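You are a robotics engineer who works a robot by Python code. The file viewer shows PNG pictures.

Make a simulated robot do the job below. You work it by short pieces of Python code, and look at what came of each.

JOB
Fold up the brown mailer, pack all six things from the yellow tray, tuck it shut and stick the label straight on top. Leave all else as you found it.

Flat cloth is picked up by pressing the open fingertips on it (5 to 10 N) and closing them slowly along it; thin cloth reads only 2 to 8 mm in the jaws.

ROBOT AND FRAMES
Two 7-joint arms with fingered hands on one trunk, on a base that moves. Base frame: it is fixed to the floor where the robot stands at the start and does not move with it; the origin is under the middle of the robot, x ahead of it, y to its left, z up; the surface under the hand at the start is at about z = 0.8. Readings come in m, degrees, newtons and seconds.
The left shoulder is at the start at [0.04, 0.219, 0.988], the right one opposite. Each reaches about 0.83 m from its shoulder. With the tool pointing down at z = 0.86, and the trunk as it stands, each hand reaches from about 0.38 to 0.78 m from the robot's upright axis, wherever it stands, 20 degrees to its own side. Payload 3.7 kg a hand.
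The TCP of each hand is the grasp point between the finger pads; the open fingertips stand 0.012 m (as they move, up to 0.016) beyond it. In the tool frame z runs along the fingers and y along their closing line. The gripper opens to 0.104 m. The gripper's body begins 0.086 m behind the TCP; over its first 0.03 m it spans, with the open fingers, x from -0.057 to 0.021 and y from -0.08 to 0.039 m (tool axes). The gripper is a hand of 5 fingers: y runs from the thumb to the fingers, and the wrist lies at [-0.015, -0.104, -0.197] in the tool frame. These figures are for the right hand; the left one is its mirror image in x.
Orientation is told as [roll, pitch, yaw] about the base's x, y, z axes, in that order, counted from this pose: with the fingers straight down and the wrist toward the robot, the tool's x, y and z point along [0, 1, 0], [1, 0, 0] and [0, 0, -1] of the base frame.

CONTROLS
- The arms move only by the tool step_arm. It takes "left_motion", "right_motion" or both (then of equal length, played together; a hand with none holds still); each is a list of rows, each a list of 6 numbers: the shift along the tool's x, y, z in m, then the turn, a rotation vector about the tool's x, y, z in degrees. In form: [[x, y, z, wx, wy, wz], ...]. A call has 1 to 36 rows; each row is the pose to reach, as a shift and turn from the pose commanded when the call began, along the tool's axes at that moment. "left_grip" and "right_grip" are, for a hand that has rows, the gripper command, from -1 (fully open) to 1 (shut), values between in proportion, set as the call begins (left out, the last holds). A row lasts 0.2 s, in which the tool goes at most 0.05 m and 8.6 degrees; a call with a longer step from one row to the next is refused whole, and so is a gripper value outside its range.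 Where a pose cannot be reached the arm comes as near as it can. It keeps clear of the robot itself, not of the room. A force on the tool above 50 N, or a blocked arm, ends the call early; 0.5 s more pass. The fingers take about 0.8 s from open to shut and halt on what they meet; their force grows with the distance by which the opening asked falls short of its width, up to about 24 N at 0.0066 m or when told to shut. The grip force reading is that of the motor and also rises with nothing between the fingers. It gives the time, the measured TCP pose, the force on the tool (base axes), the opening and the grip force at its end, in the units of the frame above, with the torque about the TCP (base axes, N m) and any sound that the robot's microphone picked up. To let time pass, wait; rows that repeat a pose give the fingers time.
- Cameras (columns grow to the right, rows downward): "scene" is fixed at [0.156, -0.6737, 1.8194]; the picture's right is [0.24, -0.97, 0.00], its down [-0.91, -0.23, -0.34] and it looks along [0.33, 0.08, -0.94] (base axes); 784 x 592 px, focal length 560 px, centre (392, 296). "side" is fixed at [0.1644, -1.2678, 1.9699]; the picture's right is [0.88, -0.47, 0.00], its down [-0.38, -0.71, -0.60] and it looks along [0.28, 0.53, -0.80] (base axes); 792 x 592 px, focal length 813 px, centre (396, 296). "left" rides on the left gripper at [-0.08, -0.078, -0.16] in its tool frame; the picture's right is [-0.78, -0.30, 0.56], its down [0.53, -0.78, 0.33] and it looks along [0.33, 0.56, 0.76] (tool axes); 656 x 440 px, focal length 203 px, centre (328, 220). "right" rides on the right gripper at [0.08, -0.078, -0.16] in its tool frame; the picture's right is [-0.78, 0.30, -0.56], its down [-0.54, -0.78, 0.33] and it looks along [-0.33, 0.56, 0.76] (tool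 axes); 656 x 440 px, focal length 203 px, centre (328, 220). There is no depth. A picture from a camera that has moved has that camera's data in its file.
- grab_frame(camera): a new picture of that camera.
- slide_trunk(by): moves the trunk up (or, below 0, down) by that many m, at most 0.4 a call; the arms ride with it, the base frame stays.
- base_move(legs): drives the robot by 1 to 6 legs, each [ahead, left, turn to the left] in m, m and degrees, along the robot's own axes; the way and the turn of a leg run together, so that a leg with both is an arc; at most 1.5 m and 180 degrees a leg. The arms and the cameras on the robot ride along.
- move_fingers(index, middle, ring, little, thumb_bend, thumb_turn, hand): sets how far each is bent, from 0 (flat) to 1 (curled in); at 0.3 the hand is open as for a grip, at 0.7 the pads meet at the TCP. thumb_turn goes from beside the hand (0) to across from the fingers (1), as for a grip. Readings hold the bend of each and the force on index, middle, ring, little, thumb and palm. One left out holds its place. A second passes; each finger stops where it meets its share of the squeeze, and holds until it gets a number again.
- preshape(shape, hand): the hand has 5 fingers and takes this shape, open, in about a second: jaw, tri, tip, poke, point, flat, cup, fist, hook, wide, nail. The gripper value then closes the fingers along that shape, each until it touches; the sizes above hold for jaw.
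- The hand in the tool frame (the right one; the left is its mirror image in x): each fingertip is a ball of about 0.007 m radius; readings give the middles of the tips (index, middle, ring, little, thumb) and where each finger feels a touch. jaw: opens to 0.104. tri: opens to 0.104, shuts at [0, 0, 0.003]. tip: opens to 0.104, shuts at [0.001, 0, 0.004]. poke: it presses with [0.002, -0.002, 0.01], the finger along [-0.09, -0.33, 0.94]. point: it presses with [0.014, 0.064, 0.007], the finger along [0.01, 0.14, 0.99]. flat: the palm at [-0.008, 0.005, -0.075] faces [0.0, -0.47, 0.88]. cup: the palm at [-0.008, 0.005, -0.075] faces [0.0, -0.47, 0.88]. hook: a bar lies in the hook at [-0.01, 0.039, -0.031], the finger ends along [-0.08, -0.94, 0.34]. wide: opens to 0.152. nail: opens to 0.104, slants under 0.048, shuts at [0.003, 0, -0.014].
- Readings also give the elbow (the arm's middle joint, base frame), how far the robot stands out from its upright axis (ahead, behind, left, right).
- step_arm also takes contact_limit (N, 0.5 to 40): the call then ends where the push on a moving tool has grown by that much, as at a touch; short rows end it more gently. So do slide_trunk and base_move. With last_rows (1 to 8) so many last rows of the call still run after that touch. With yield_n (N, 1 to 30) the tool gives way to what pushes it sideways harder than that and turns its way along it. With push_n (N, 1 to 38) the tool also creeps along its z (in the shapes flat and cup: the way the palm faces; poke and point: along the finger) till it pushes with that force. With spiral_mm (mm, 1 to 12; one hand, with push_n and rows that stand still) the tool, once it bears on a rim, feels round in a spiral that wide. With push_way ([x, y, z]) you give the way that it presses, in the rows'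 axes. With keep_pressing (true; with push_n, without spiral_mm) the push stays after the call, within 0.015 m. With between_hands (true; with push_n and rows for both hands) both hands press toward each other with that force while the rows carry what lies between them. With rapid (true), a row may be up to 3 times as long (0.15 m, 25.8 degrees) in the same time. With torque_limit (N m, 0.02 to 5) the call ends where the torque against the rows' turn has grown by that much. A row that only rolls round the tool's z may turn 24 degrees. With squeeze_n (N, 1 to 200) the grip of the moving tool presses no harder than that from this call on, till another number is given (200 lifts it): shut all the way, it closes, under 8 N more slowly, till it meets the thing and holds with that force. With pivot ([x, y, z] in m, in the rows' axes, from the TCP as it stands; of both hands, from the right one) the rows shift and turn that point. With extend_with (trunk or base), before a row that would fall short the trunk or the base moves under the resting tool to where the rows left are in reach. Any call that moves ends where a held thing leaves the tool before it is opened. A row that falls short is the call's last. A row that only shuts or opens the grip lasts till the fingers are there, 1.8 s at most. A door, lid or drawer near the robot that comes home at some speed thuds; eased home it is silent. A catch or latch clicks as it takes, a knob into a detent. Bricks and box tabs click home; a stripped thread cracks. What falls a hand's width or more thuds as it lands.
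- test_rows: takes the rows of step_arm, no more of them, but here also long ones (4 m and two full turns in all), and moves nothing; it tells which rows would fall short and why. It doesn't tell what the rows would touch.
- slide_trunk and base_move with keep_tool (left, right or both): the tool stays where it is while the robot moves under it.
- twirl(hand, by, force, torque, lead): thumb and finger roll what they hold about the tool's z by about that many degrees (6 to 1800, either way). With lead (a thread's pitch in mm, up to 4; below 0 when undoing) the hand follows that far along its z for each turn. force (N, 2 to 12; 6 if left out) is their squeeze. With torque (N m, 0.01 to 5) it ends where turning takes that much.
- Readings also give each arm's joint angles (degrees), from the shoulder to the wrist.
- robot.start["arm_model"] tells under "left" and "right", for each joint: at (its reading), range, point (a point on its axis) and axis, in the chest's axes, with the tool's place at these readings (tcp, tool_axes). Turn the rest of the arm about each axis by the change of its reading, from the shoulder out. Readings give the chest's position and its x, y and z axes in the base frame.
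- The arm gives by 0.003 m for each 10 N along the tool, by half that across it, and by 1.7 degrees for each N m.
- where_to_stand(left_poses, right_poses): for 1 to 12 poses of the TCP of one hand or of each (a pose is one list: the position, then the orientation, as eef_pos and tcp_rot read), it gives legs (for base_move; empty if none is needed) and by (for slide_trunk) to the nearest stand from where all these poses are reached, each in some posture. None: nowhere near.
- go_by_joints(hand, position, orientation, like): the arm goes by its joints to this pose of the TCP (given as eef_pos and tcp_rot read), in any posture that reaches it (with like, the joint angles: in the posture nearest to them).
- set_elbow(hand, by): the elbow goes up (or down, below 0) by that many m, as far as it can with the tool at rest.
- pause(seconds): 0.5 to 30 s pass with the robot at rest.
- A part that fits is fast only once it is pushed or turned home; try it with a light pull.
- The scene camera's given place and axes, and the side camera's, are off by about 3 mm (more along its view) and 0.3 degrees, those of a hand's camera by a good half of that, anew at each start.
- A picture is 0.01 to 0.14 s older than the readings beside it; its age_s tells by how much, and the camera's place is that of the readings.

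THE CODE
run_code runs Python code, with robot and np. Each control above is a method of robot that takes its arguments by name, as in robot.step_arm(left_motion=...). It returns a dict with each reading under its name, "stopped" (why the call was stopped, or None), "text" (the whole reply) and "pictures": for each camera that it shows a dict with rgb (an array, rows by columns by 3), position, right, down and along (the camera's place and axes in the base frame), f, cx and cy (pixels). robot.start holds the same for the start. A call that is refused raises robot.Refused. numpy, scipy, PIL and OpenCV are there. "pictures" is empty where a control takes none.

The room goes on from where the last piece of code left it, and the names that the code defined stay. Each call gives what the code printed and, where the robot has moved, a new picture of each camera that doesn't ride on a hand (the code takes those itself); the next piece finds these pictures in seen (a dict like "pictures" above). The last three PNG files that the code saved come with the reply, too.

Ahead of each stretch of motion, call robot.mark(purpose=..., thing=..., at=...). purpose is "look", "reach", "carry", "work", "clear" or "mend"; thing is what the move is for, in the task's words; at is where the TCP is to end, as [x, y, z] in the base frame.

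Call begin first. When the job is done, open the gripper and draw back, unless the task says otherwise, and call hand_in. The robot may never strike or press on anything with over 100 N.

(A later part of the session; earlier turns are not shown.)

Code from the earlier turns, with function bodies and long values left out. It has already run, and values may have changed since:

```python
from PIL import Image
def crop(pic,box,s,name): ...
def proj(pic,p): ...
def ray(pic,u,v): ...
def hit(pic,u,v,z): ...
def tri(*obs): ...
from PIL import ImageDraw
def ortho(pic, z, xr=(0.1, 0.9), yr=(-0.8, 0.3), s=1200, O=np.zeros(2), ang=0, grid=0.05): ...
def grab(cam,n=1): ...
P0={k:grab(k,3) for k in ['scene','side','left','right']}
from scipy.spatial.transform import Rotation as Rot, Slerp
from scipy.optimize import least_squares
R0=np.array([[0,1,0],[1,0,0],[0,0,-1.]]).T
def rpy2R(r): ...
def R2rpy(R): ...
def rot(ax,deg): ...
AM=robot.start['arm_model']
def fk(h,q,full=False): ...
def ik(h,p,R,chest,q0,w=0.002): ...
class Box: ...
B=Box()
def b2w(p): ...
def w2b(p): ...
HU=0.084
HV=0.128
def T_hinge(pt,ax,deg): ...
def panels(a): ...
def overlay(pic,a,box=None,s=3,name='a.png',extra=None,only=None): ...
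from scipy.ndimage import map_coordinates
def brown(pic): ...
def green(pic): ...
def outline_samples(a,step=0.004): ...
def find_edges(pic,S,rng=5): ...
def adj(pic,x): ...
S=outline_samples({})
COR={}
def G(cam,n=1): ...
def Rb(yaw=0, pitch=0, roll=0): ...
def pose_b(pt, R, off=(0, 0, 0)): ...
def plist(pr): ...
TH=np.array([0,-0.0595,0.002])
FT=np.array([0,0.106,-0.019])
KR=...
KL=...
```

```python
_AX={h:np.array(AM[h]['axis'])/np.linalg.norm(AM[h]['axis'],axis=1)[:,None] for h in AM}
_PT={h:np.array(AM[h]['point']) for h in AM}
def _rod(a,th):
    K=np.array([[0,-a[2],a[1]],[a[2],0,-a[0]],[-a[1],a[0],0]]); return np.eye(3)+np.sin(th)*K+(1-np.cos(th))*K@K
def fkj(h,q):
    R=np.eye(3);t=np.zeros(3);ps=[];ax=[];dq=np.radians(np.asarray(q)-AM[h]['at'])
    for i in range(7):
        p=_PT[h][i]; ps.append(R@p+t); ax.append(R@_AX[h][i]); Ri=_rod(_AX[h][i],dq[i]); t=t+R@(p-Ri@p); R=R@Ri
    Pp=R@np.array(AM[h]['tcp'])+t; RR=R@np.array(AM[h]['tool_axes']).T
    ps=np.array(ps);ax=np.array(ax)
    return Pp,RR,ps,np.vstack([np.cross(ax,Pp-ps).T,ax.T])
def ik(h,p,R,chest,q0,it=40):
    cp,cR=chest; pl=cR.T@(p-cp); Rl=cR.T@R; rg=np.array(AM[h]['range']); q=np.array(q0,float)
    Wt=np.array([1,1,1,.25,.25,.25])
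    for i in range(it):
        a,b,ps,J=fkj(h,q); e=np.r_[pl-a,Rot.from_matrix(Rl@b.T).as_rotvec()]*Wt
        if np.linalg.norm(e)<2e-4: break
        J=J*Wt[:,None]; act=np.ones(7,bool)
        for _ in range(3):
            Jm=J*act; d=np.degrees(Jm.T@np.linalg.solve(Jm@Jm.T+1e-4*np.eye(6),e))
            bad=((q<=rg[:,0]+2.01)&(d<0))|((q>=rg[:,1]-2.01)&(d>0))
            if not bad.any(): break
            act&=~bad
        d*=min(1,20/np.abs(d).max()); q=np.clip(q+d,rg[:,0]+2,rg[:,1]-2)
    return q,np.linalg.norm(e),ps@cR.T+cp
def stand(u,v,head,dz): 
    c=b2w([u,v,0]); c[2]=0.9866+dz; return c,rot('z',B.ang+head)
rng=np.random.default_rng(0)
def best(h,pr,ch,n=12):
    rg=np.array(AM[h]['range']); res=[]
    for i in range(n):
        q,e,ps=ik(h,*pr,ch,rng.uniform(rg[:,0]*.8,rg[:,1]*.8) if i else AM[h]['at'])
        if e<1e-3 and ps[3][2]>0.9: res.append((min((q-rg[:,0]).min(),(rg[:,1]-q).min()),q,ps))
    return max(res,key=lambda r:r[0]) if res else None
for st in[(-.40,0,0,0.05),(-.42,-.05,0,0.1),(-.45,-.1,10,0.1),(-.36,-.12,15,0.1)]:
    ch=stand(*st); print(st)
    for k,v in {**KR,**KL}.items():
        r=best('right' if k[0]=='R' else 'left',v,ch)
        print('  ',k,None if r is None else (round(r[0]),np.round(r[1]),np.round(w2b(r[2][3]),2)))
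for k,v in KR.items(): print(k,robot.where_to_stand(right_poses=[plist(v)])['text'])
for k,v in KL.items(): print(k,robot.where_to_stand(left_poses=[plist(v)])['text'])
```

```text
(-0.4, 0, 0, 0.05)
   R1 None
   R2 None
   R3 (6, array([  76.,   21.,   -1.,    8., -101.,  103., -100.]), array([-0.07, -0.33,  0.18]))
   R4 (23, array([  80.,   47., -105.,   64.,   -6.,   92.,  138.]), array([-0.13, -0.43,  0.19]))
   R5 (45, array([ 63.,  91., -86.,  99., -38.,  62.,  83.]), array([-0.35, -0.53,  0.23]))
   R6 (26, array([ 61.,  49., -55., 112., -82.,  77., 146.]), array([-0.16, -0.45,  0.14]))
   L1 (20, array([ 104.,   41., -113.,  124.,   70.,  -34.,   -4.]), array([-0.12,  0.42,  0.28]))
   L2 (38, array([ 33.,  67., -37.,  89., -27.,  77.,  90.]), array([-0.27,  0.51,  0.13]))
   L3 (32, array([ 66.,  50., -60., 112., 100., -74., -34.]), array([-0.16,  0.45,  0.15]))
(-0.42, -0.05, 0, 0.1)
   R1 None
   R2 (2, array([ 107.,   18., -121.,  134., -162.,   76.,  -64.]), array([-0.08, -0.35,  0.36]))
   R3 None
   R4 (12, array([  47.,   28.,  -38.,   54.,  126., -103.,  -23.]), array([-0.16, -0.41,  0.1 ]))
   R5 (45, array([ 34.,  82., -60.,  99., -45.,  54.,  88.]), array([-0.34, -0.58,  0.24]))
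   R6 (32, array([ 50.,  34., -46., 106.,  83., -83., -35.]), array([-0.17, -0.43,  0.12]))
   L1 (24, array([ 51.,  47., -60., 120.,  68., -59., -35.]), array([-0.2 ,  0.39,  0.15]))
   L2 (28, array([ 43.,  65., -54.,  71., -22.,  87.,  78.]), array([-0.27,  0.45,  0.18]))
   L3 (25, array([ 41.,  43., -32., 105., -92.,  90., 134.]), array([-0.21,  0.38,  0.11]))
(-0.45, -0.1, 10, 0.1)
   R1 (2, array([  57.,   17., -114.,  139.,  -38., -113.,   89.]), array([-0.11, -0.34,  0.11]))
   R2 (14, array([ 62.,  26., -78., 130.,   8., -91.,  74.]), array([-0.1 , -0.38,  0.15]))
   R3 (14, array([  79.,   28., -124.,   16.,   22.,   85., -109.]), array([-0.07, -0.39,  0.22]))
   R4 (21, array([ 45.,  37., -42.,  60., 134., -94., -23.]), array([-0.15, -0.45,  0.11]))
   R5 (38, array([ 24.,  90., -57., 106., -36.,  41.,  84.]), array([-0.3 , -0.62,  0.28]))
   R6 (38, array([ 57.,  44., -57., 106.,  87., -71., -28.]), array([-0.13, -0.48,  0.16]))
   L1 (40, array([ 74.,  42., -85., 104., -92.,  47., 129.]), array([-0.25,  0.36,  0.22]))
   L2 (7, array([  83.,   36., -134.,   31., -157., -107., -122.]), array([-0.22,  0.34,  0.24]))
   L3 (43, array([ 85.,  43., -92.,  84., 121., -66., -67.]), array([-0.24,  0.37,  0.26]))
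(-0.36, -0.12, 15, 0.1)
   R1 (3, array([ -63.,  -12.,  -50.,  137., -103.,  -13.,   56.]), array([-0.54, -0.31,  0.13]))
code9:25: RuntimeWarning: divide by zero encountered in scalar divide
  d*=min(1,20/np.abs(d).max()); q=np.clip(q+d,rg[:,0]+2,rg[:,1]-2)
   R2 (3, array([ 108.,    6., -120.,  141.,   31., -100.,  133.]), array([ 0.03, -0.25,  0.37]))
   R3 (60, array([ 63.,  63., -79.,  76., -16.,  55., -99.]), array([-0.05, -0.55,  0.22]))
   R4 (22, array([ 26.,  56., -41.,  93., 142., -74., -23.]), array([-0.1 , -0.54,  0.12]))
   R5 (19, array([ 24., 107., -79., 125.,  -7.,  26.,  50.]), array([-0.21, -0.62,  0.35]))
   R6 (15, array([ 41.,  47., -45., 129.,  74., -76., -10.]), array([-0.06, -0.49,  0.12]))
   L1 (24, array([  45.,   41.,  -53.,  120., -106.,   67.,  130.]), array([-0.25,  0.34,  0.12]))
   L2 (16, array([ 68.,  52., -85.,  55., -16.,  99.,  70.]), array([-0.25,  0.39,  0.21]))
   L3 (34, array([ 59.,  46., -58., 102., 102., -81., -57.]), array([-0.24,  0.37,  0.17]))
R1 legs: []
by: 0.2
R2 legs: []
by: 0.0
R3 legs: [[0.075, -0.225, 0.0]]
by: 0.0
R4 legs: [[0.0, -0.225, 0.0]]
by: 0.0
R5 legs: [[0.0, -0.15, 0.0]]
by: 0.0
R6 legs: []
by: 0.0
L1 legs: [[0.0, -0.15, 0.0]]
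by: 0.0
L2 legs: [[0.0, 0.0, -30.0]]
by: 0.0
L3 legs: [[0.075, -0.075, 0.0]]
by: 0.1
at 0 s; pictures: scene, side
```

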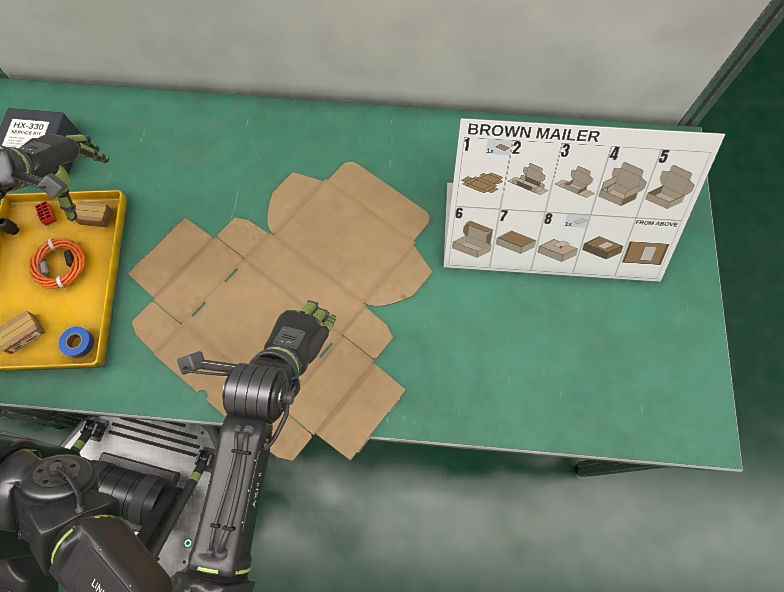

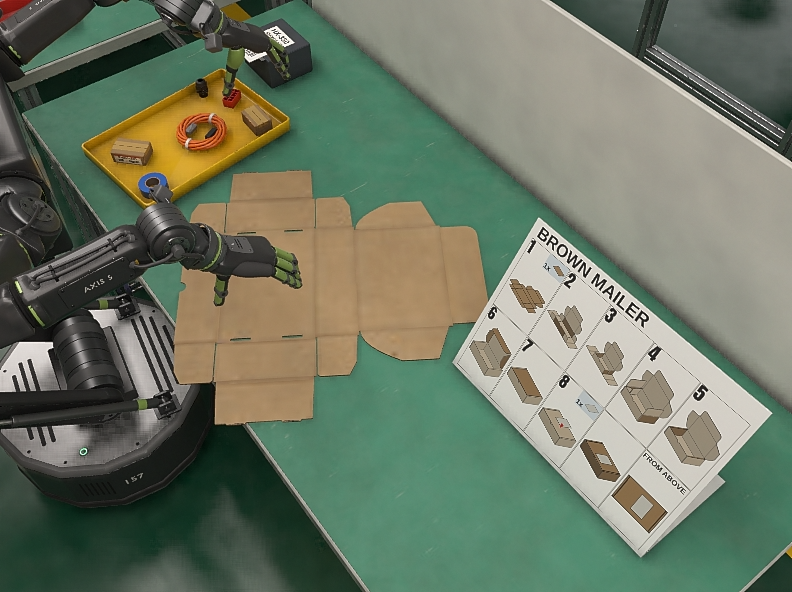

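```python
import warnings; warnings.filterwarnings('ignore')
KR={'Ra':pose_b((-0.152,-0.119,-0.012),Rb(40,-45),TH),'Rb':pose_b((-0.06,-0.09,0.055),Rb(20,-15),TH),
 'Rc':pose_b((-0.084,-0.05,0.10),Rb(0,0)),'Rd':pose_b((-0.08,-0.05,0.011),Rb(0,0)),
 'Re':pose_b((0.10,-0.19,0.04),Rb(50,0)),'Rf':pose_b((-0.06,-0.27,-0.012),Rb(60,-13),FT),'Rg':pose_b((0,-0.125,0.03),Rb(90,0))}
KL={'La':pose_b((0.0,0.07,0.011),Rb(-70,0)),'Lb':pose_b((0.23,0.21,0.012),Rb(-70,-23),FT),'Lc':pose_b((0.05,0.10,0.10),Rb(-80,-23),FT),
 'Ld':pose_b((0,0.29,0.012),Rb(-90,0),FT),'Le':pose_b((0,0.125,0.03),Rb(-90,0))}
seeds={'right':[[50,60,-50,110,100,-70,-20],[80,40,-100,110,60,-70,20],[20,80,-40,110,130,-60,-30]],'left':[[50,60,-50,110,100,-70,-20],[80,40,-100,70,140,-70,-60],[20,80,-40,110,130,-60,-30]]}
def bestb(h,pr,ch):
    rg=np.array(AM[h]['range']); res=[]
    for s in seeds[h]:
        q,e,ps=ik(h,*pr,ch,s)
        if e<1e-3 and ps[3][2]>0.9: res.append((min((q-rg[:,0]).min(),(rg[:,1]-q).min()),q,ps))
    return max(res,key=lambda r:r[0]) if res else None
out=[]
for u in(-.45,-.48,-.51):
  for v in(0.06,0.11,0.16):
    if -0.831*(u+.16)-0.556*(v+.083)<0.135: continue
    for hd in(-10,-20,-30):
      for dz in(0.05,0.12,0.19):
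        ch=stand(u,v,hd,dz)
        m=[(bestb('right' if k[0]=='R' else 'left',p,ch) or [-9])[0] for k,p in {**KR,**KL}.items()]
        out.append((sum(min(x,20) for x in m),u,v,hd,dz,np.round(m)))
out.sort(key=lambda r:-r[0])
print(list({**KR,**KL}))
for o in out[:14]: print(o)
```

```text
['Ra', 'Rb', 'Rc', 'Rd', 'Re', 'Rf', 'Rg', 'La', 'Lb', 'Lc', 'Ld', 'Le']
(240, -0.48, 0.06, -20, 0.12, array([22., 33., 24., 28., 37., 45., 41., 30., 29., 35., 33., 36.]))
(240, -0.48, 0.11, -20, 0.12, array([25., 33., 22., 26., 35., 38., 39., 34., 40., 40., 36., 37.]))
(np.float64(239.9182309011225), -0.45, 0.06, -20, 0.19, array([28., 31., 20., 28., 42., 50., 44., 30., 25., 31., 26., 34.]))
(np.float64(238.69250127896674), -0.51, 0.06, -20, 0.05, array([19., 39., 28., 32., 24., 40., 34., 34., 22., 40., 36., 41.]))
(np.float64(237.14199146693653), -0.48, 0.11, -20, 0.05, array([17., 32., 23., 23., 38., 35., 34., 31., 48., 37., 40., 36.]))
(np.float64(234.83140708997513), -0.45, 0.06, -20, 0.12, array([17., 26., 18., 22., 44., 48., 45., 24., 41., 28., 34., 29.]))
(np.float64(233.68817154579213), -0.51, 0.16, -10, 0.05, array([21., 31., 21., 21., 32., 31., 31., 45., 14., 52., 38., 41.]))
(np.float64(233.1702445846907), -0.48, 0.06, -20, 0.05, array([13., 32., 25., 25., 38., 42., 37., 28., 42., 35., 38., 34.]))
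(np.float64(226.10963447172165), -0.45, 0.06, -20, 0.05, array([ 8., 25., 19., 19., 45., 44., 40., 21., 42., 26., 39., 27.]))
(np.float64(225.51916813913547), -0.48, 0.11, -20, 0.19, array([36., 38., 24., 32., 24., 39., 41., 39.,  6., 47., 41., 42.]))
(np.float64(221.51363395837353), -0.48, 0.06, -10, 0.05, array([ 6., 23., 18., 17., 54., 44., 42., 37., 22., 47., 36., 42.]))
(np.float64(220.63414847647644), -0.48, 0.11, -10, 0.05, array([11., 23., 15., 15., 51., 41., 38., 40., 35., 45., 38., 41.]))
(np.float64(219.55899886926028), -0.45, 0.06, -30, 0.19, array([34., 39., 27., 35., 21., 43., 27., 22., 18.,  2., 23., 27.]))
(np.float64(219.2104070342702), -0.48, 0.11, -10, 0.12, array([19., 25., 14., 18., 55., 44., 44., 43.,  8., 49., 42., 44.]))
at 0 s; pictures: none, as the robot has not moved
```

```python
from scipy.interpolate import PchipInterpolator, CubicSpline
from scipy.spatial.transform import RotationSpline
ST=dict(robot.start)
def upd(r):
    for k,v in r.items():
        if k not in('pictures',): ST[k]=v
    return r
def cur(h): return np.array(ST[h+'_eef_pos'],float),rpy2R(ST[h+'_tcp_rot'])
def chest(): return np.array(ST['chest position']),np.array(ST['chest axes']).T
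def tips(h): p,R=cur(h); return w2b(p+np.array(ST[h+'_fingertips'])@R.T)
def show(r=None,hs=('left','right')):
    if r is not None:
        print('stopped:',r.get('stopped'),'| t',r.get('time_s'),'|',[ (k,r[k]) for k in r if 'sound' in k or 'mean' in k])
        ex=[l for l in r['text'].split('\n') if not(l.startswith(('left_','right_','time_s','chest','stands out','robot x','trunk travel')))]
        if ex: print('  ',ex)
    for h in hs:
        p,R=cur(h); F=np.array(ST[h+'_ft_force'])@rot('z',B.ang)
        print(h,'tcp_b',np.round(w2b(p),4),'rpy_b',np.round(R2rpy(rot('z',-B.ang)@R),1),'F_b',np.round(F,1),'w',ST[h+'_width'],'ff',ST[h+'_finger forces'],'q',np.round(ST[h+'_joint angles']))
c,cR=stand(-0.48,0.09,-20,0.12); hd=B.ang-20
x,y,h0=ST['robot x, y, heading']
d=rot('z',-h0)@(c-[x,y,0]); turn=hd-h0
# leg is an arc: find body-frame way that ends at d
th=np.radians(turn); V=np.array([[np.sin(th),-(1-np.cos(th))],[1-np.cos(th),np.sin(th)]])/th
leg=np.linalg.solve(V,d[:2]); print(c,d,leg,turn)
robot.mark(purpose='reach',thing='brown mailer',at=[float(v) for v in b2w([0,0.07,0.15])])
r=upd(robot.slide_trunk(by=0.12)); 
r=upd(robot.base_move(legs=[[float(leg[0]),float(leg[1]),float(turn)]])); show(r); print(r['text'])
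print(w2b(chest()[0]))
```

```text
[-0.01577916 -0.08014918  1.1066    ] [-0.01536975 -0.07823073  1.1066    ] [ 0.01514455 -0.08026664] -43.6
stopped: None | t 4.8 | []
left tcp_b [-0.0055 -0.1166  0.2935] rpy_b [  0.1   0.1 -19.8] F_b [-0.4 -0.4  0.3] w 0.1036 ff [0.0, 0.1, 0.1, 0.0, 0.0, 0.0] q [ 109.   10.  -79.   84. -109.   95. -108.]
right tcp_b [-0.3233 -0.4618  0.2653] rpy_b [  0.2   0.1 -19.8] F_b [-1.1 -0.8 -0.1] w 0.1035 ff [0.1, 0.1, 0.0, 0.0, 0.0, 0.0] q [ 44. 123. -32. 115. 114. -58.   6.]
time_s: 4.8
left_eef_pos: [0.3343, -0.4613, 1.0965]
left_tcp_rot: [0.1, 0.1, -43.7]
left_ft_force: [-0.5, -0.2, 0.3]
left_ft_torque: [0.02, 0.02, 0.0]
left_width: 0.1036
left_gripper_force: 0.0
left_shape: jaw
left_bend: [0.3, 0.3, 0.3, 0.3, 0.3, 0.97]
left_finger forces: [0.0, 0.1, 0.1, 0.0, 0.0, 0.0]
left_fingertips: [[-0.0066, 0.0579, 0.0026], [0.0108, 0.0583, 0.0046], [0.0288, 0.0603, 0.0002], [0.0434, 0.0573, -0.0194], [-0.0007, -0.0595, 0.0022]]
left_joint angles: [108.9, 9.6, -79.3, 83.9, -108.6, 95.3, -108.2]
left_elbow: [0.404, -0.1284, 1.2133]
right_eef_pos: [-0.0961, -0.6481, 1.0683]
right_tcp_rot: [0.2, 0.1, -43.7]
right_ft_force: [-1.3, -0.3, -0.1]
right_ft_torque: [0.02, 0.0, 0.0]
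right_width: 0.1035
right_gripper_force: 0.1
right_shape: jaw
right_bend: [0.3, 0.3, 0.3, 0.3, 0.3, 0.97]
right_finger forces: [0.1, 0.1, 0.0, 0.0, 0.0, 0.0]
right_fingertips: [[0.0058, 0.0578, 0.0028], [-0.0109, 0.0593, 0.0037], [-0.0274, 0.0587, 0.0], [-0.0429, 0.0577, -0.0191], [0.0002, -0.0589, 0.0012]]
right_joint angles: [43.9, 122.6, -32.0, 114.8, 114.0, -57.8, 6.3]
right_elbow: [-0.3963, -0.3913, 1.2327]
trunk travel left (down, up): [-0.344, 0.127]
robot x, y, heading: [-0.0162, -0.0754, -43.5]
stands out: [0.594, 0.377, 0.315, 0.562]
chest position: [-0.0164, -0.0789, 1.1061]
chest axes: [[0.7228, -0.6911, -0.0008], [0.6911, 0.7228, 0.0024], [-0.0011, -0.0022, 1.0]]
[-0.48107371  0.09089054  0.3031    ]
at 5 s; pictures: scene, side
```

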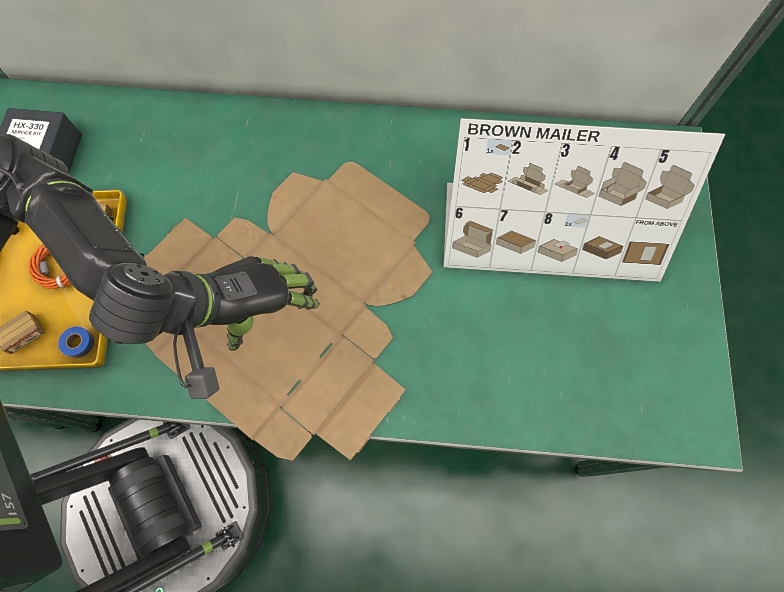

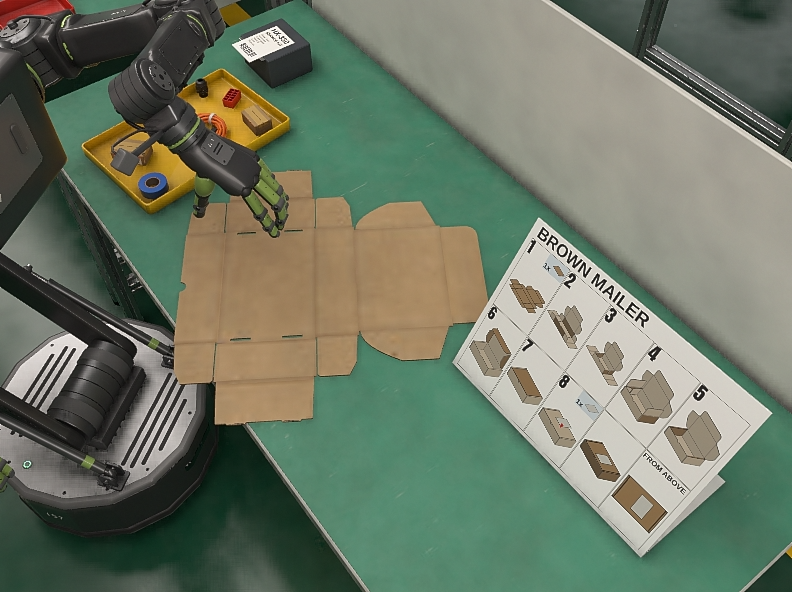

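```python
def mkpath(wps,v=0.18,w=38,n=None,ease=True):
    """wps: list of world (p,R); smooth path through them, returns poses per row (without the start)"""
    Ps=np.array([p for p,R in wps]); Rs=Rot.from_matrix(np.array([R for p,R in wps]))
    dt=np.maximum(np.linalg.norm(np.diff(Ps,axis=0),axis=1)/v,np.degrees((Rs[:-1].inv()*Rs[1:]).magnitude())/w)+1e-4
    T=np.r_[0,np.cumsum(dt)]
    fp=PchipInterpolator(T,Ps); fr=Slerp(T,Rs)
    N=n or max(2,int(np.ceil(T[-1]/0.2))+(1 if ease else 0))
    while True:
        s=np.arange(N+1)/N
        if ease and N>2:
            sp=np.minimum(1,np.minimum(np.arange(N)+1,N-np.arange(N))/2.0); s=np.r_[0,np.cumsum(sp)]/sp.sum()
        t=np.clip(s*T[-1],0,T[-1]); pp=fp(t); rr=fr(t)
        if n or (np.linalg.norm(np.diff(pp,axis=0),axis=1).max()<0.049 and np.degrees((rr[:-1].inv()*rr[1:]).magnitude()).max()<8.5): break
        N+=1
    return [(pp[i],rr[i].as_matrix()) for i in range(1,N+1)]
def rows_of(h,poses,ref=None):
    p0,Rr=ref or cur(h)
    return [[float(x) for x in np.r_[Rr.T@(p-p0),np.degrees(Rot.from_matrix(Rr.T@R).as_rotvec())]] for p,R in poses]
def prep(left=None,right=None,v=0.18,w=38,ease=True,hold=0):
    W={h:x for h,x in(('left',left),('right',right)) if x is not None}
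    N=max(len(mkpath([cur(h)]+x,v,w,ease=ease)) for h,x in W.items())
    out={}
    for h,x in W.items():
        ps=mkpath([cur(h)]+x,v,w,n=N,ease=ease); out[h]=ps+[ps[-1]]*hold
    return out
def test(left=None,right=None,**k):
    pa=prep(left,right,**k); r=robot.test_rows(**{h+'_motion':rows_of(h,p)[:36] for h,p in pa.items()}); print(len(list(pa.values())[0]),'rows:',r['text']); return pa
LASTP={}
def go(left=None,right=None,v=0.18,w=38,ease=True,hold=0,quiet=False,**kw):
    pa=prep(left,right,v,w,ease,hold); N=len(list(pa.values())[0]); ref={h:cur(h) for h in pa}
    nch=int(np.ceil(N/36)); cut=np.linspace(0,N,nch+1).astype(int)
    for i in range(nch):
        a={h+'_motion':rows_of(h,p[cut[i]:cut[i+1]],ref[h]) for h,p in pa.items()}
        r=upd(robot.step_arm(**a,**kw)); ref={h:p[cut[i+1]-1] for h,p in pa.items()}
        if r['stopped']: break
    LASTP.update(r.get('pictures') or {})
    if not quiet: show(r,tuple(pa))
    return r
def mark(p,t,pose): robot.mark(purpose=p,thing=t,at=[float(x) for x in (pose[0] if isinstance(pose,tuple) else pose)])
La=pose_b((0.005,0.055,0.10),Rb(-70,0))
for s in seeds['left']:
    q,e,ps=ik('left',*La,chest(),s); print(np.round(q),e,np.round(w2b(ps[3]),2))
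qa=np.array(ST['left_joint angles']); qb=ik('left',*La,chest(),[70,45,-80,105,100,-60,-40])[0]; print(qb)
cp,cR=chest()
for t in np.linspace(0,1,9):
    p,R,ps,_=fkj('left',qa+(qb-qa)*t); print(np.round(w2b(cR@p+cp),2),np.round(w2b(cR@ps[5]+cp),2))
```

```text
[ 63.  48. -56. 112.  73. -71.   7.] 3.771943795310468e-05 [-0.1   0.43  0.21]
[ 115.   48. -123.  112.   92.  -35.   12.] 9.777801492955152e-05 [-0.1   0.43  0.39]
[ 59.  46. -51. 112.  71. -75.   6.] 3.3378065772865043e-06 [-0.1   0.42  0.19]
[ 80.90242847  52.45759281 -79.81015709 112.08258793  79.76313013
 -58.24835114  10.30486941]
[-0.01 -0.11  0.29] [-0.1  -0.06  0.49]
[-0.09 -0.16  0.28] [-0.07 -0.04  0.47]
[-0.14 -0.18  0.33] [-0.05 -0.01  0.45]
[-0.13 -0.19  0.4 ] [-0.04  0.02  0.42]
[-0.06 -0.17  0.44] [-0.02  0.04  0.4 ]
[ 0.04 -0.14  0.41] [-0.02  0.07  0.37]
[ 0.1  -0.09  0.31] [-0.01  0.1   0.34]
[ 0.09 -0.02  0.19] [-0.01  0.13  0.32]
[0.01 0.05 0.1 ] [-0.02  0.16  0.3 ]
at 5 s; pictures: none, as the robot has not moved
```

```python
La=pose_b((0.015,0.065,0.06),Rb(-70,-1.5)); Lpin=pose_b((0.015,0.065,0.0),Rb(-70,-1.5))
mark('reach','brown mailer',Lpin)
l=plist(La)
r=upd(robot.go_by_joints(hand='left',position=l[:3],orientation=l[3:],like=[81,52,-80,112,80,-58,10])); show(r,('left',))
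Rpre=pose_b((-0.185,-0.147,-0.010),Rb(40,-45),TH)
Rmid=pose_b((-0.23,-0.23,0.06),Rb(25,-35),TH)
test(right=[Rmid,Rpre])
```

```text
stopped: None | t 10.1 | []
left tcp_b [0.015  0.0657 0.0602] rpy_b [  0.2  -1.5 -70. ] F_b [ 0.6 -0.6 -0.1] w 0.1039 ff [0.0, 0.1, 0.0, 0.0, 0.0, 0.0] q [ 75.  54. -80. 111.  77. -53.   7.]
14 rows: every row is in reach
right fingertips at the last pose, as now bent (base frame): [[0.238, -0.387, 0.876], [0.244, -0.403, 0.876], [0.246, -0.42, 0.879], [0.236, -0.439, 0.891], [0.16, -0.416, 0.794]]
at 10 s; pictures: scene, side
```

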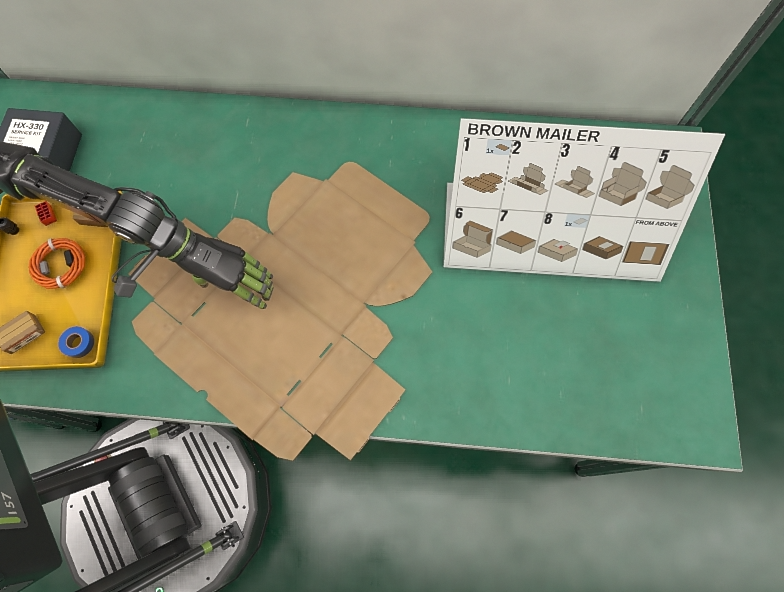

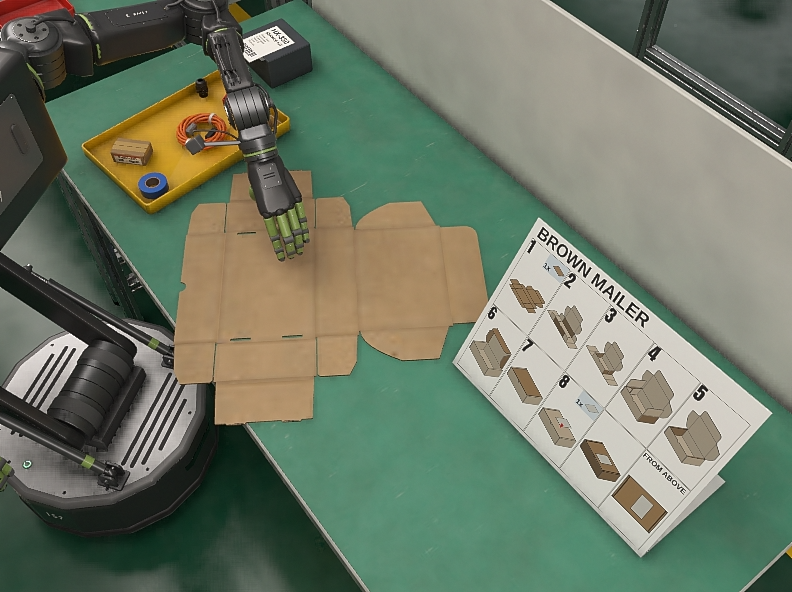

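```python
mark('reach','brown mailer',Rpre)
r=go(left=[pose_b((0.015,0.065,0.024),Rb(-70,-1.5))],right=[Rmid,Rpre],left_grip=-0.4)
print(ST['left_fingertips'],ST['left_bend'])
mark('work','brown mailer',Lpin)
r=go(left=[pose_b((0.015,0.065,0.004),Rb(-70,-1.5))],v=0.015,ease=False,contact_limit=8)
print(r['text']); print(tips('left')); print(tips('right'))
overlay(G('right'),{},None,2,'a.png',extra=b2w(tips('right')))
```

```text
stopped: None | t 14.6 | []
   ["left joints allow a turn about the tool's z of: [170.0, -160.0]", "right joints allow a turn about the tool's z of: [150.0, 0.0]"]
left tcp_b [0.0157 0.0641 0.0247] rpy_b [  0.2  -1.5 -70. ] F_b [ 0.9  0.7 -0.5] w 0.0745 ff [0.1, 0.0, 0.0, 0.0, 0.0, 0.0] q [ 71.  54. -81. 109.  73. -49.   6.]
right tcp_b [-0.1519 -0.1194  0.0337] rpy_b [  0.4 -44.9  39.8] F_b [-0.3  0.3  0.8] w 0.1037 ff [0.1, 0.1, 0.0, 0.0, 0.1, 0.0] q [  65.   68. -107.  123. -108.  -19.  168.]
[[-0.0051, 0.043, 0.0033], [0.0108, 0.0445, 0.0038], [0.0276, 0.044, -0.0008], [0.0422, 0.0447, -0.0123], [0.0, -0.0447, 0.0027]] [0.42, 0.42, 0.42, 0.42, 0.42, 0.99]
stopped: stopped in row 7 (left hand): the force on the tool changed by as much as was asked; the commanded pose now lies on the row's line, as far along as the tool got | t 16.5 | []
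   ["left joints allow a turn about the tool's z of: [170.0, -160.0]", "stopped in row 7 (left hand): the force on the tool changed by as much as was asked; the commanded pose now lies on the row's line, as far along as the tool got"]
left tcp_b [0.0163 0.063  0.0114] rpy_b [ -0.4  -1.5 -70. ] F_b [0.2 0.1 1.6] w 0.0745 ff [0.0, 0.0, 0.0, 0.0, 0.9, 0.1] q [ 69.  53. -81. 108.  72. -48.   6.]
time_s: 16.5
left_eef_pos: [0.427, -0.3059, 0.8144]
left_tcp_rot: [-0.4, -1.5, -93.9]
left_ft_force: [0.2, 0.0, 1.6]
left_ft_torque: [0.0, 0.01, -0.03]
left_width: 0.0745
left_gripper_force: 0.1
left_shape: jaw
left_bend: [0.42, 0.42, 0.42, 0.42, 0.41, 0.99]
left_finger forces: [0.0, 0.0, 0.0, 0.0, 0.9, 0.1]
left_fingertips: [[-0.0051, 0.043, 0.0033], [0.0108, 0.0445, 0.0038], [0.0276, 0.044, -0.0008], [0.0422, 0.0447, -0.0123], [0.0, -0.0447, 0.0027]]
left_touch: [-, -, -, -, [-0.0038, -0.0497, 0.0115]]
left_joint angles: [69.2, 53.3, -81.2, 108.3, 72.5, -47.8, 5.8]
left_elbow: [0.4748, 0.0952, 1.0332]
right_eef_pos: [0.1991, -0.405, 0.838]
right_tcp_rot: [0.3, -44.9, 16.1]
right_ft_force: [0.1, 0.2, 0.4]
right_ft_torque: [0.0, 0.01, -0.01]
right_width: 0.1037
right_gripper_force: 0.1
right_shape: jaw
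right_bend: [0.3, 0.3, 0.3, 0.3, 0.3, 0.97]
right_finger forces: [0.1, 0.1, 0.0, 0.0, 0.1, 0.1]
right_fingertips: [[0.0058, 0.0578, 0.0028], [-0.0109, 0.0593, 0.0037], [-0.0274, 0.0587, 0.0], [-0.0429, 0.0577, -0.0191], [0.0002, -0.0589, 0.0012]]
right_joint angles: [65.1, 68.2, -106.5, 123.6, -108.2, -18.6, 167.4]
right_elbow: [-0.2477, -0.5546, 1.0401]
left joints allow a turn about the tool's z of: [170.0, -160.0]
trunk travel left (down, up): [-0.342, 0.13]
robot x, y, heading: [-0.0162, -0.0754, -43.5]
stands out: [0.548, 0.378, 0.53, 0.577]
chest position: [-0.0144, -0.0766, 1.1036]
chest axes: [[0.7228, -0.691, -0.0012], [0.6911, 0.7228, 0.0002], [0.0007, -0.001, 1.0]]
stopped in row 7 (left hand): the force on the tool changed by as much as was asked; the commanded pose now lies on the row's line, as far along as the tool got
[[0.02619073 0.0207693  0.00926241]
 [0.04164652 0.02478201 0.0086909 ]
 [0.05725206 0.03111874 0.01315888]
 [0.07118397 0.03576238 0.02457109]
 [0.00099704 0.10491168 0.00753088]]
[[-0.12281182 -0.08791176  0.07383756]
 [-0.11073259 -0.09956993  0.07419694]
 [-0.10239381 -0.11413708  0.07633304]
 [-0.10319297 -0.13517174  0.08909879]
 [-0.18337991 -0.14605554 -0.00742509]]
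at 17 s; pictures: scene, side, a.png
```

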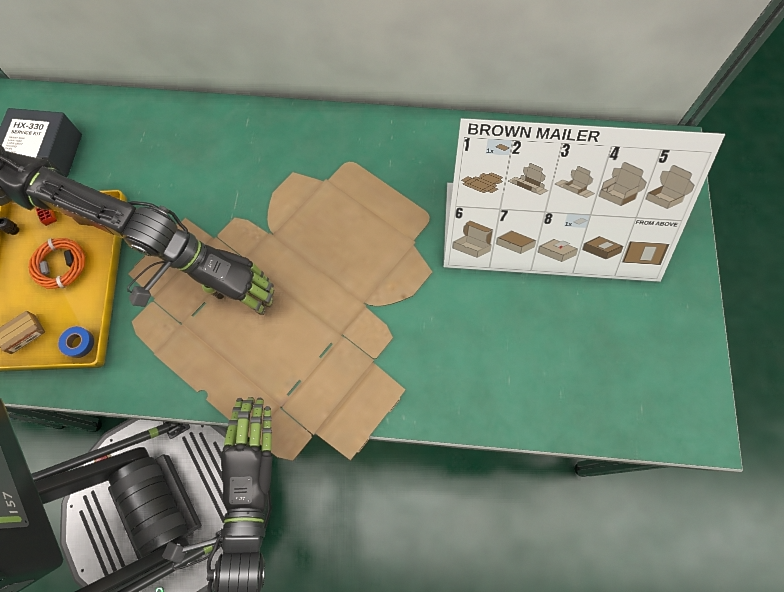

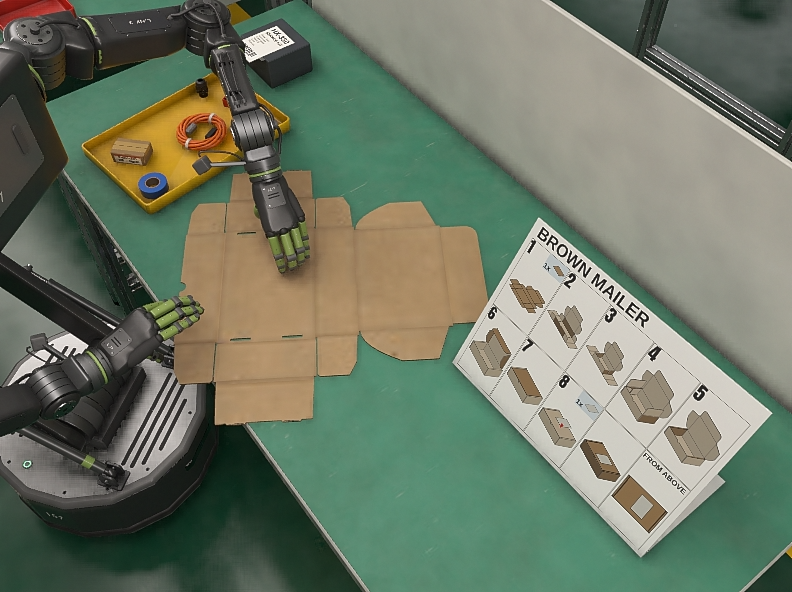

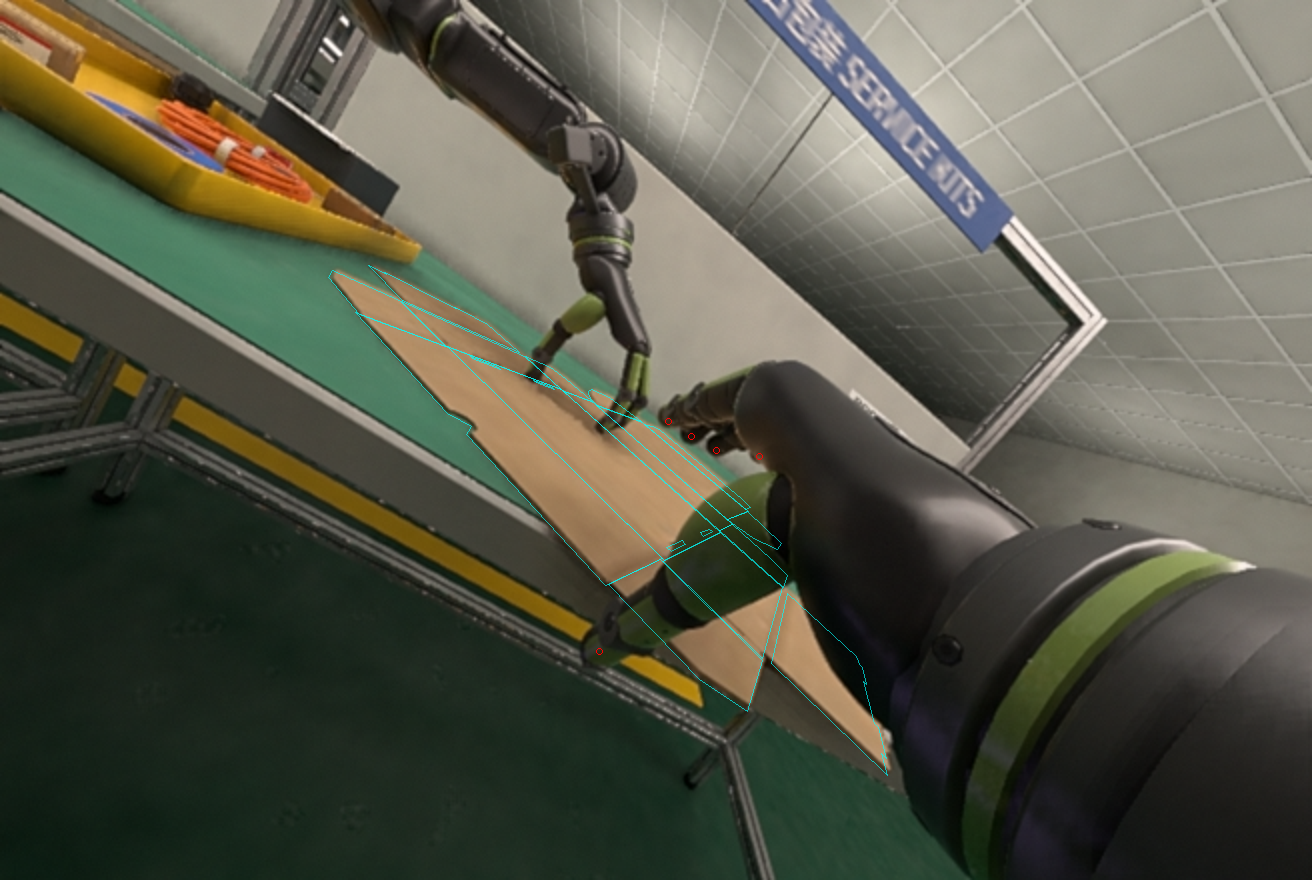

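```python
B.O[2]=0.802
p,R=cur('left'); tgt=(p,rot('z',B.ang)@Rb(-70,0.3))
r=go(left=[tgt],hold=3,push_n=11,keep_pressing=True); print(ST['left_touch'],ST['left_fingertips'])
def front_pt(th,r,off=0.009):
    t=np.radians(th); return np.array([-HU-r*np.cos(t)-off*np.sin(t),0,r*np.sin(t)-off*np.cos(t)])
def fw(th,r,v,yaw,pitch,off=0.009):
    p=front_pt(th,r,off); p[1]=v; return pose_b(p,Rb(yaw,pitch),TH)
arc=[pose_b((-0.152,-0.117,-0.015),Rb(38,-47),TH),fw(8,0.068,-0.115,37,-47),fw(20,0.066,-0.108,34,-45),fw(40,0.063,-0.095,28,-40),fw(65,0.060,-0.085,20,-32),fw(90,0.058,-0.08,14,-24)]
test(right=[pose_b((-0.17,-0.133,-0.015),Rb(39,-46),TH)]+arc,v=0.05)
```

```text
stopped: None | t 17.8 | [('left_mean force', [0.08, -0.08, 9.61]), ('right_mean force', [0.17, -0.41, 0.18])]
   ["left joints allow a turn about the tool's z of: [170.0, -160.0]"]
left tcp_b [0.0158 0.0642 0.0123] rpy_b [  0.2  -0.6 -70. ] F_b [-0.6  0.9  9.1] w 0.0694 ff [0.1, 7.8, 0.0, 0.1, 1.6, 0.0] q [ 70.  53. -81. 108.  72. -49.   6.]
[None, [0.0088, 0.0444, 0.0104], None, None, [-0.0043, -0.0505, 0.0109]] [[-0.0058, 0.0434, 0.004], [0.0113, 0.0432, 0.0029], [0.0276, 0.044, -0.0008], [0.0422, 0.0447, -0.0123], [0.0003, -0.0453, 0.0021]]
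17 rows: every row is in reach
right fingertips at the last pose, as now bent (base frame): [[0.377, -0.404, 0.906], [0.375, -0.421, 0.906], [0.37, -0.438, 0.909], [0.359, -0.451, 0.926], [0.27, -0.392, 0.86]]
at 18 s; pictures: scene, side
```

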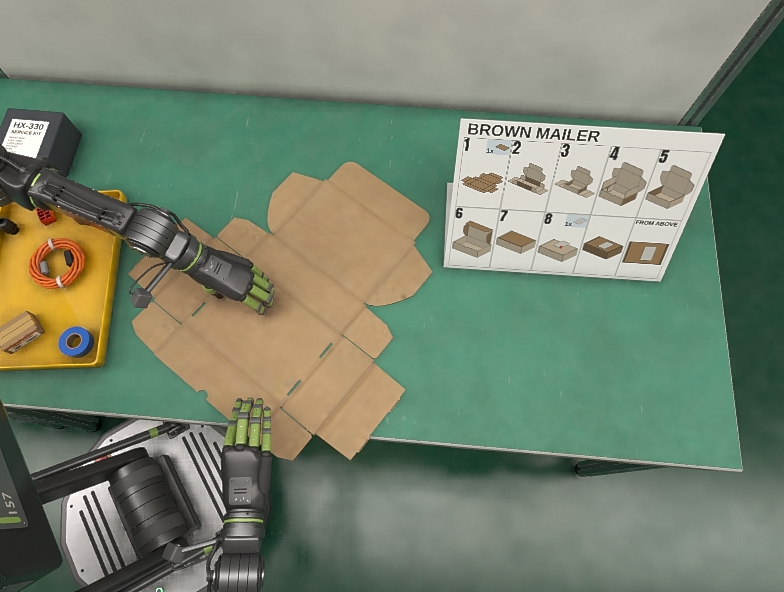

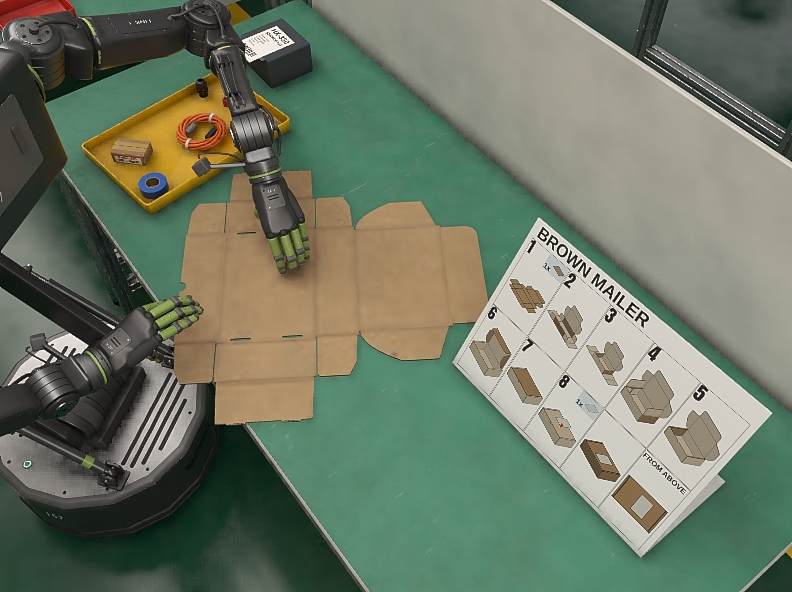

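```python
B.O[2]=0.8025
pr=G('right',2); p,R=cur('right')
def tool_hit(pic,h,u,v,x):
    p,R=cur(h); o=R.T@(pic['position']-p); d=R.T@ray(pic,u,v); return o+d*(x-o[0])/d[0]
for n,uv,x in[('th tip',(299.5,326),0),('th IP',(308,313),0),('th MCP',(337,298),0),('th base',(388,259),0),('ix tip',(334,210),.006),('ix DIP',(339,206),.008),('ix PIP',(349,202),.01),('ix MCP',(380,195),.012)]:
    print(n,np.round(tool_hit(pr,'right',*uv,x),4))
crop(pr,(250,150,345,230),12,'a.png')
crop(P0['right'],(280,280,350,350),12,'b.png')
```

```text
th tip [ 0.     -0.0597  0.0028]
th IP [ 0.     -0.0496 -0.0038]
th MCP [ 0.     -0.0389 -0.0381]
th base [ 0.     -0.0169 -0.08  ]
ix tip [0.006  0.0597 0.005 ]
ix DIP [ 0.008   0.0576 -0.0078]
ix PIP [ 0.01    0.0498 -0.0298]
ix MCP [ 0.012   0.0304 -0.075 ]
at 18 s; pictures: a.png, b.png
```

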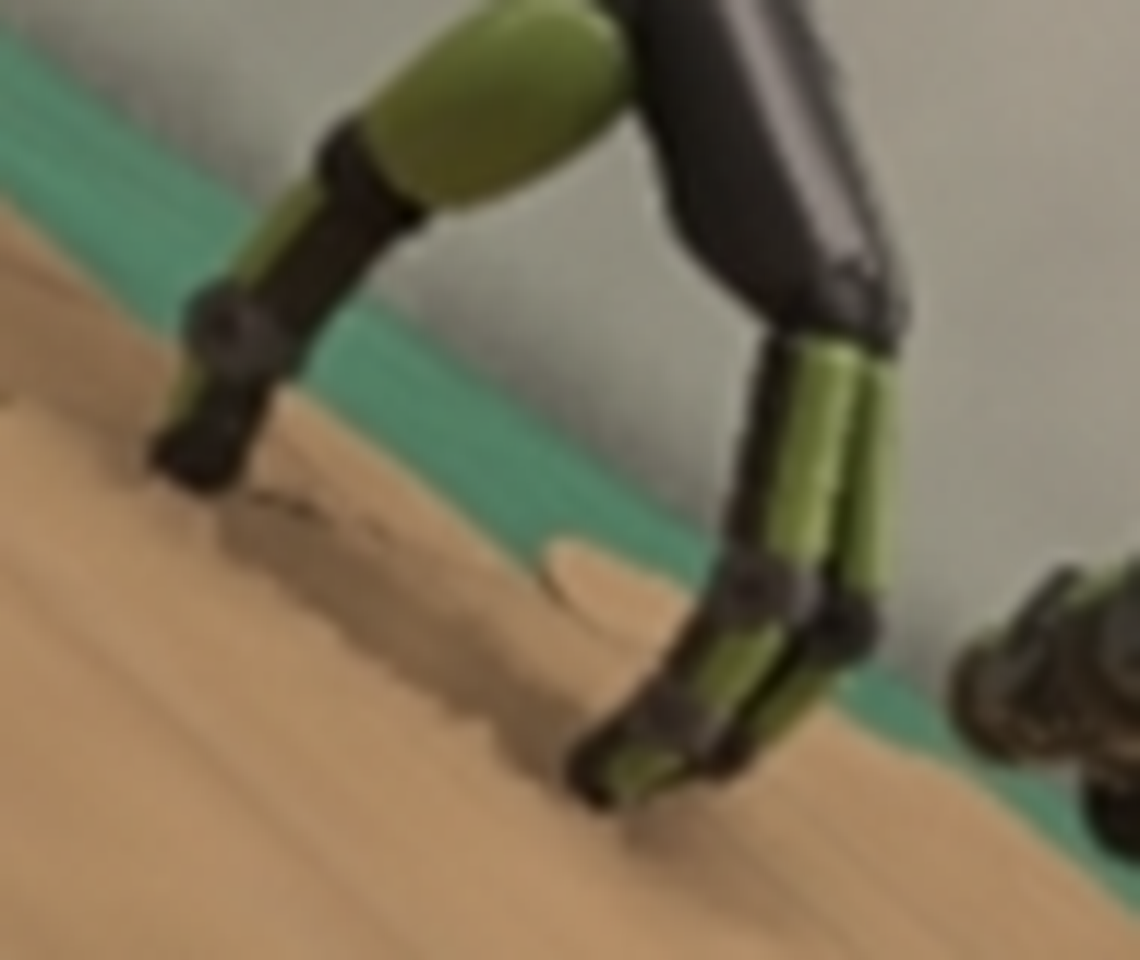

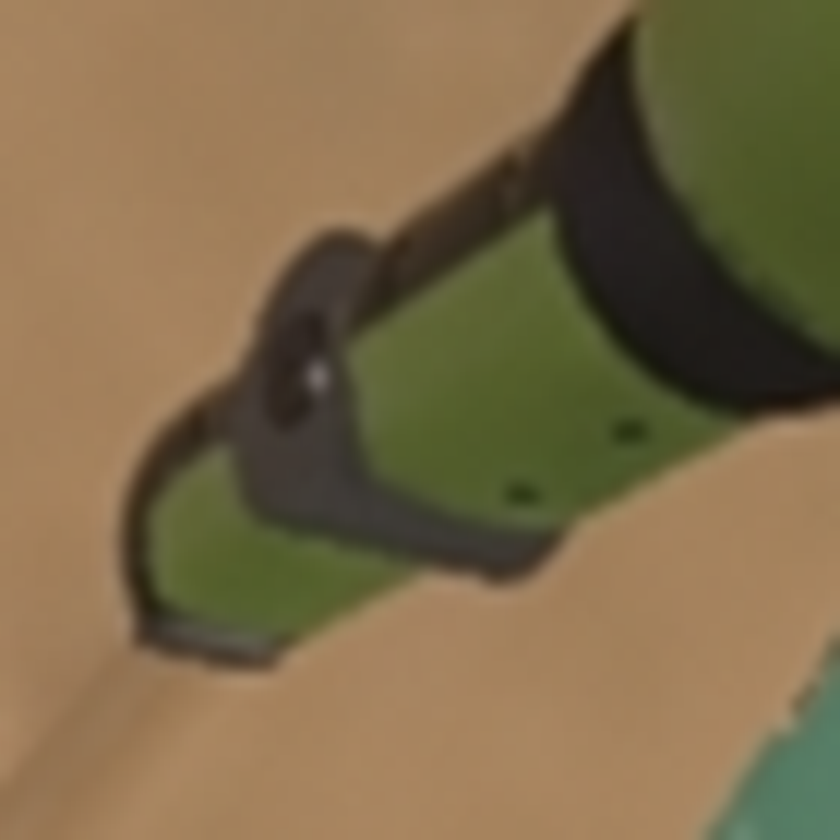

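```python
TH2=np.array([0,-0.0362,0.003])
def fw(th,r,v,yaw,pitch,off=0.009):
    p=front_pt(th,r,off); p[1]=v; return pose_b(p,Rb(yaw,pitch),TH2)
a0=pose_b((-0.175,-0.137,-0.014),Rb(38,-49),TH2)
mark('reach','brown mailer front wall',a0)
r=go(right=[a0],v=0.04,right_grip=-0.1); print(tips('right')[4],ST['right_fingertips'])
arc=[pose_b((-0.154,-0.118,-0.015),Rb(37,-50),TH2),fw(8,0.068,-0.116,36,-50),fw(20,0.066,-0.110,34,-48),fw(40,0.063,-0.098,28,-42),fw(65,0.060,-0.088,20,-33),fw(90,0.058,-0.08,14,-25)]
mark('work','brown mailer front wall',arc[-1])
r=go(right=arc,v=0.04,hold=3); print(ST['right_touch'] if 'right_touch' in r else None,tips('right')[4])
overlay(G('right'),{'front':90},None,2,'a.png'); overlay(G('left'),{'front':90},None,2,'b.png')
```

```text
stopped: None | t 19.0 | []
   ["right joints allow a turn about the tool's z of: [160.0, -70.0]"]
right tcp_b [-0.1602 -0.123   0.0154] rpy_b [  0.3 -48.6  37.6] F_b [-0.6 -0.8  0.3] w 0.059 ff [0.0, 0.0, 0.1, 0.0, 0.1, 0.0] q [  60.   67. -108.  121. -110.  -27.  165.]
[-0.1765164  -0.13611231 -0.0125569 ] [[0.0059, 0.0368, 0.0046], [-0.0111, 0.0386, 0.0038], [-0.0267, 0.0367, -0.0002], [-0.0415, 0.0357, -0.0111], [-0.0004, -0.0348, 0.0028]]
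stopped: None | t 23.9 | [('left_mean force', [0.42, -0.73, 9.52]), ('right_mean force', [-2.28, -0.11, -1.12])]
   ["right joints allow a turn about the tool's z of: [100.0, -230.0]"]
right tcp_b [-0.0602 -0.0721  0.0769] rpy_b [  0.3 -25.7  14. ] F_b [-2.5  0.2 -1.2] w 0.056 ff [0.0, 0.0, 0.0, 0.0, 2.5, 0.1] q [  90.   40. -111.  129.    9.  -54.   90.]
[None, None, None, None, [0.0004, -0.0293, 0.0026]] [-0.08972581 -0.0792042   0.05938011]
at 24 s; pictures: scene, side, a.png, b.png
```

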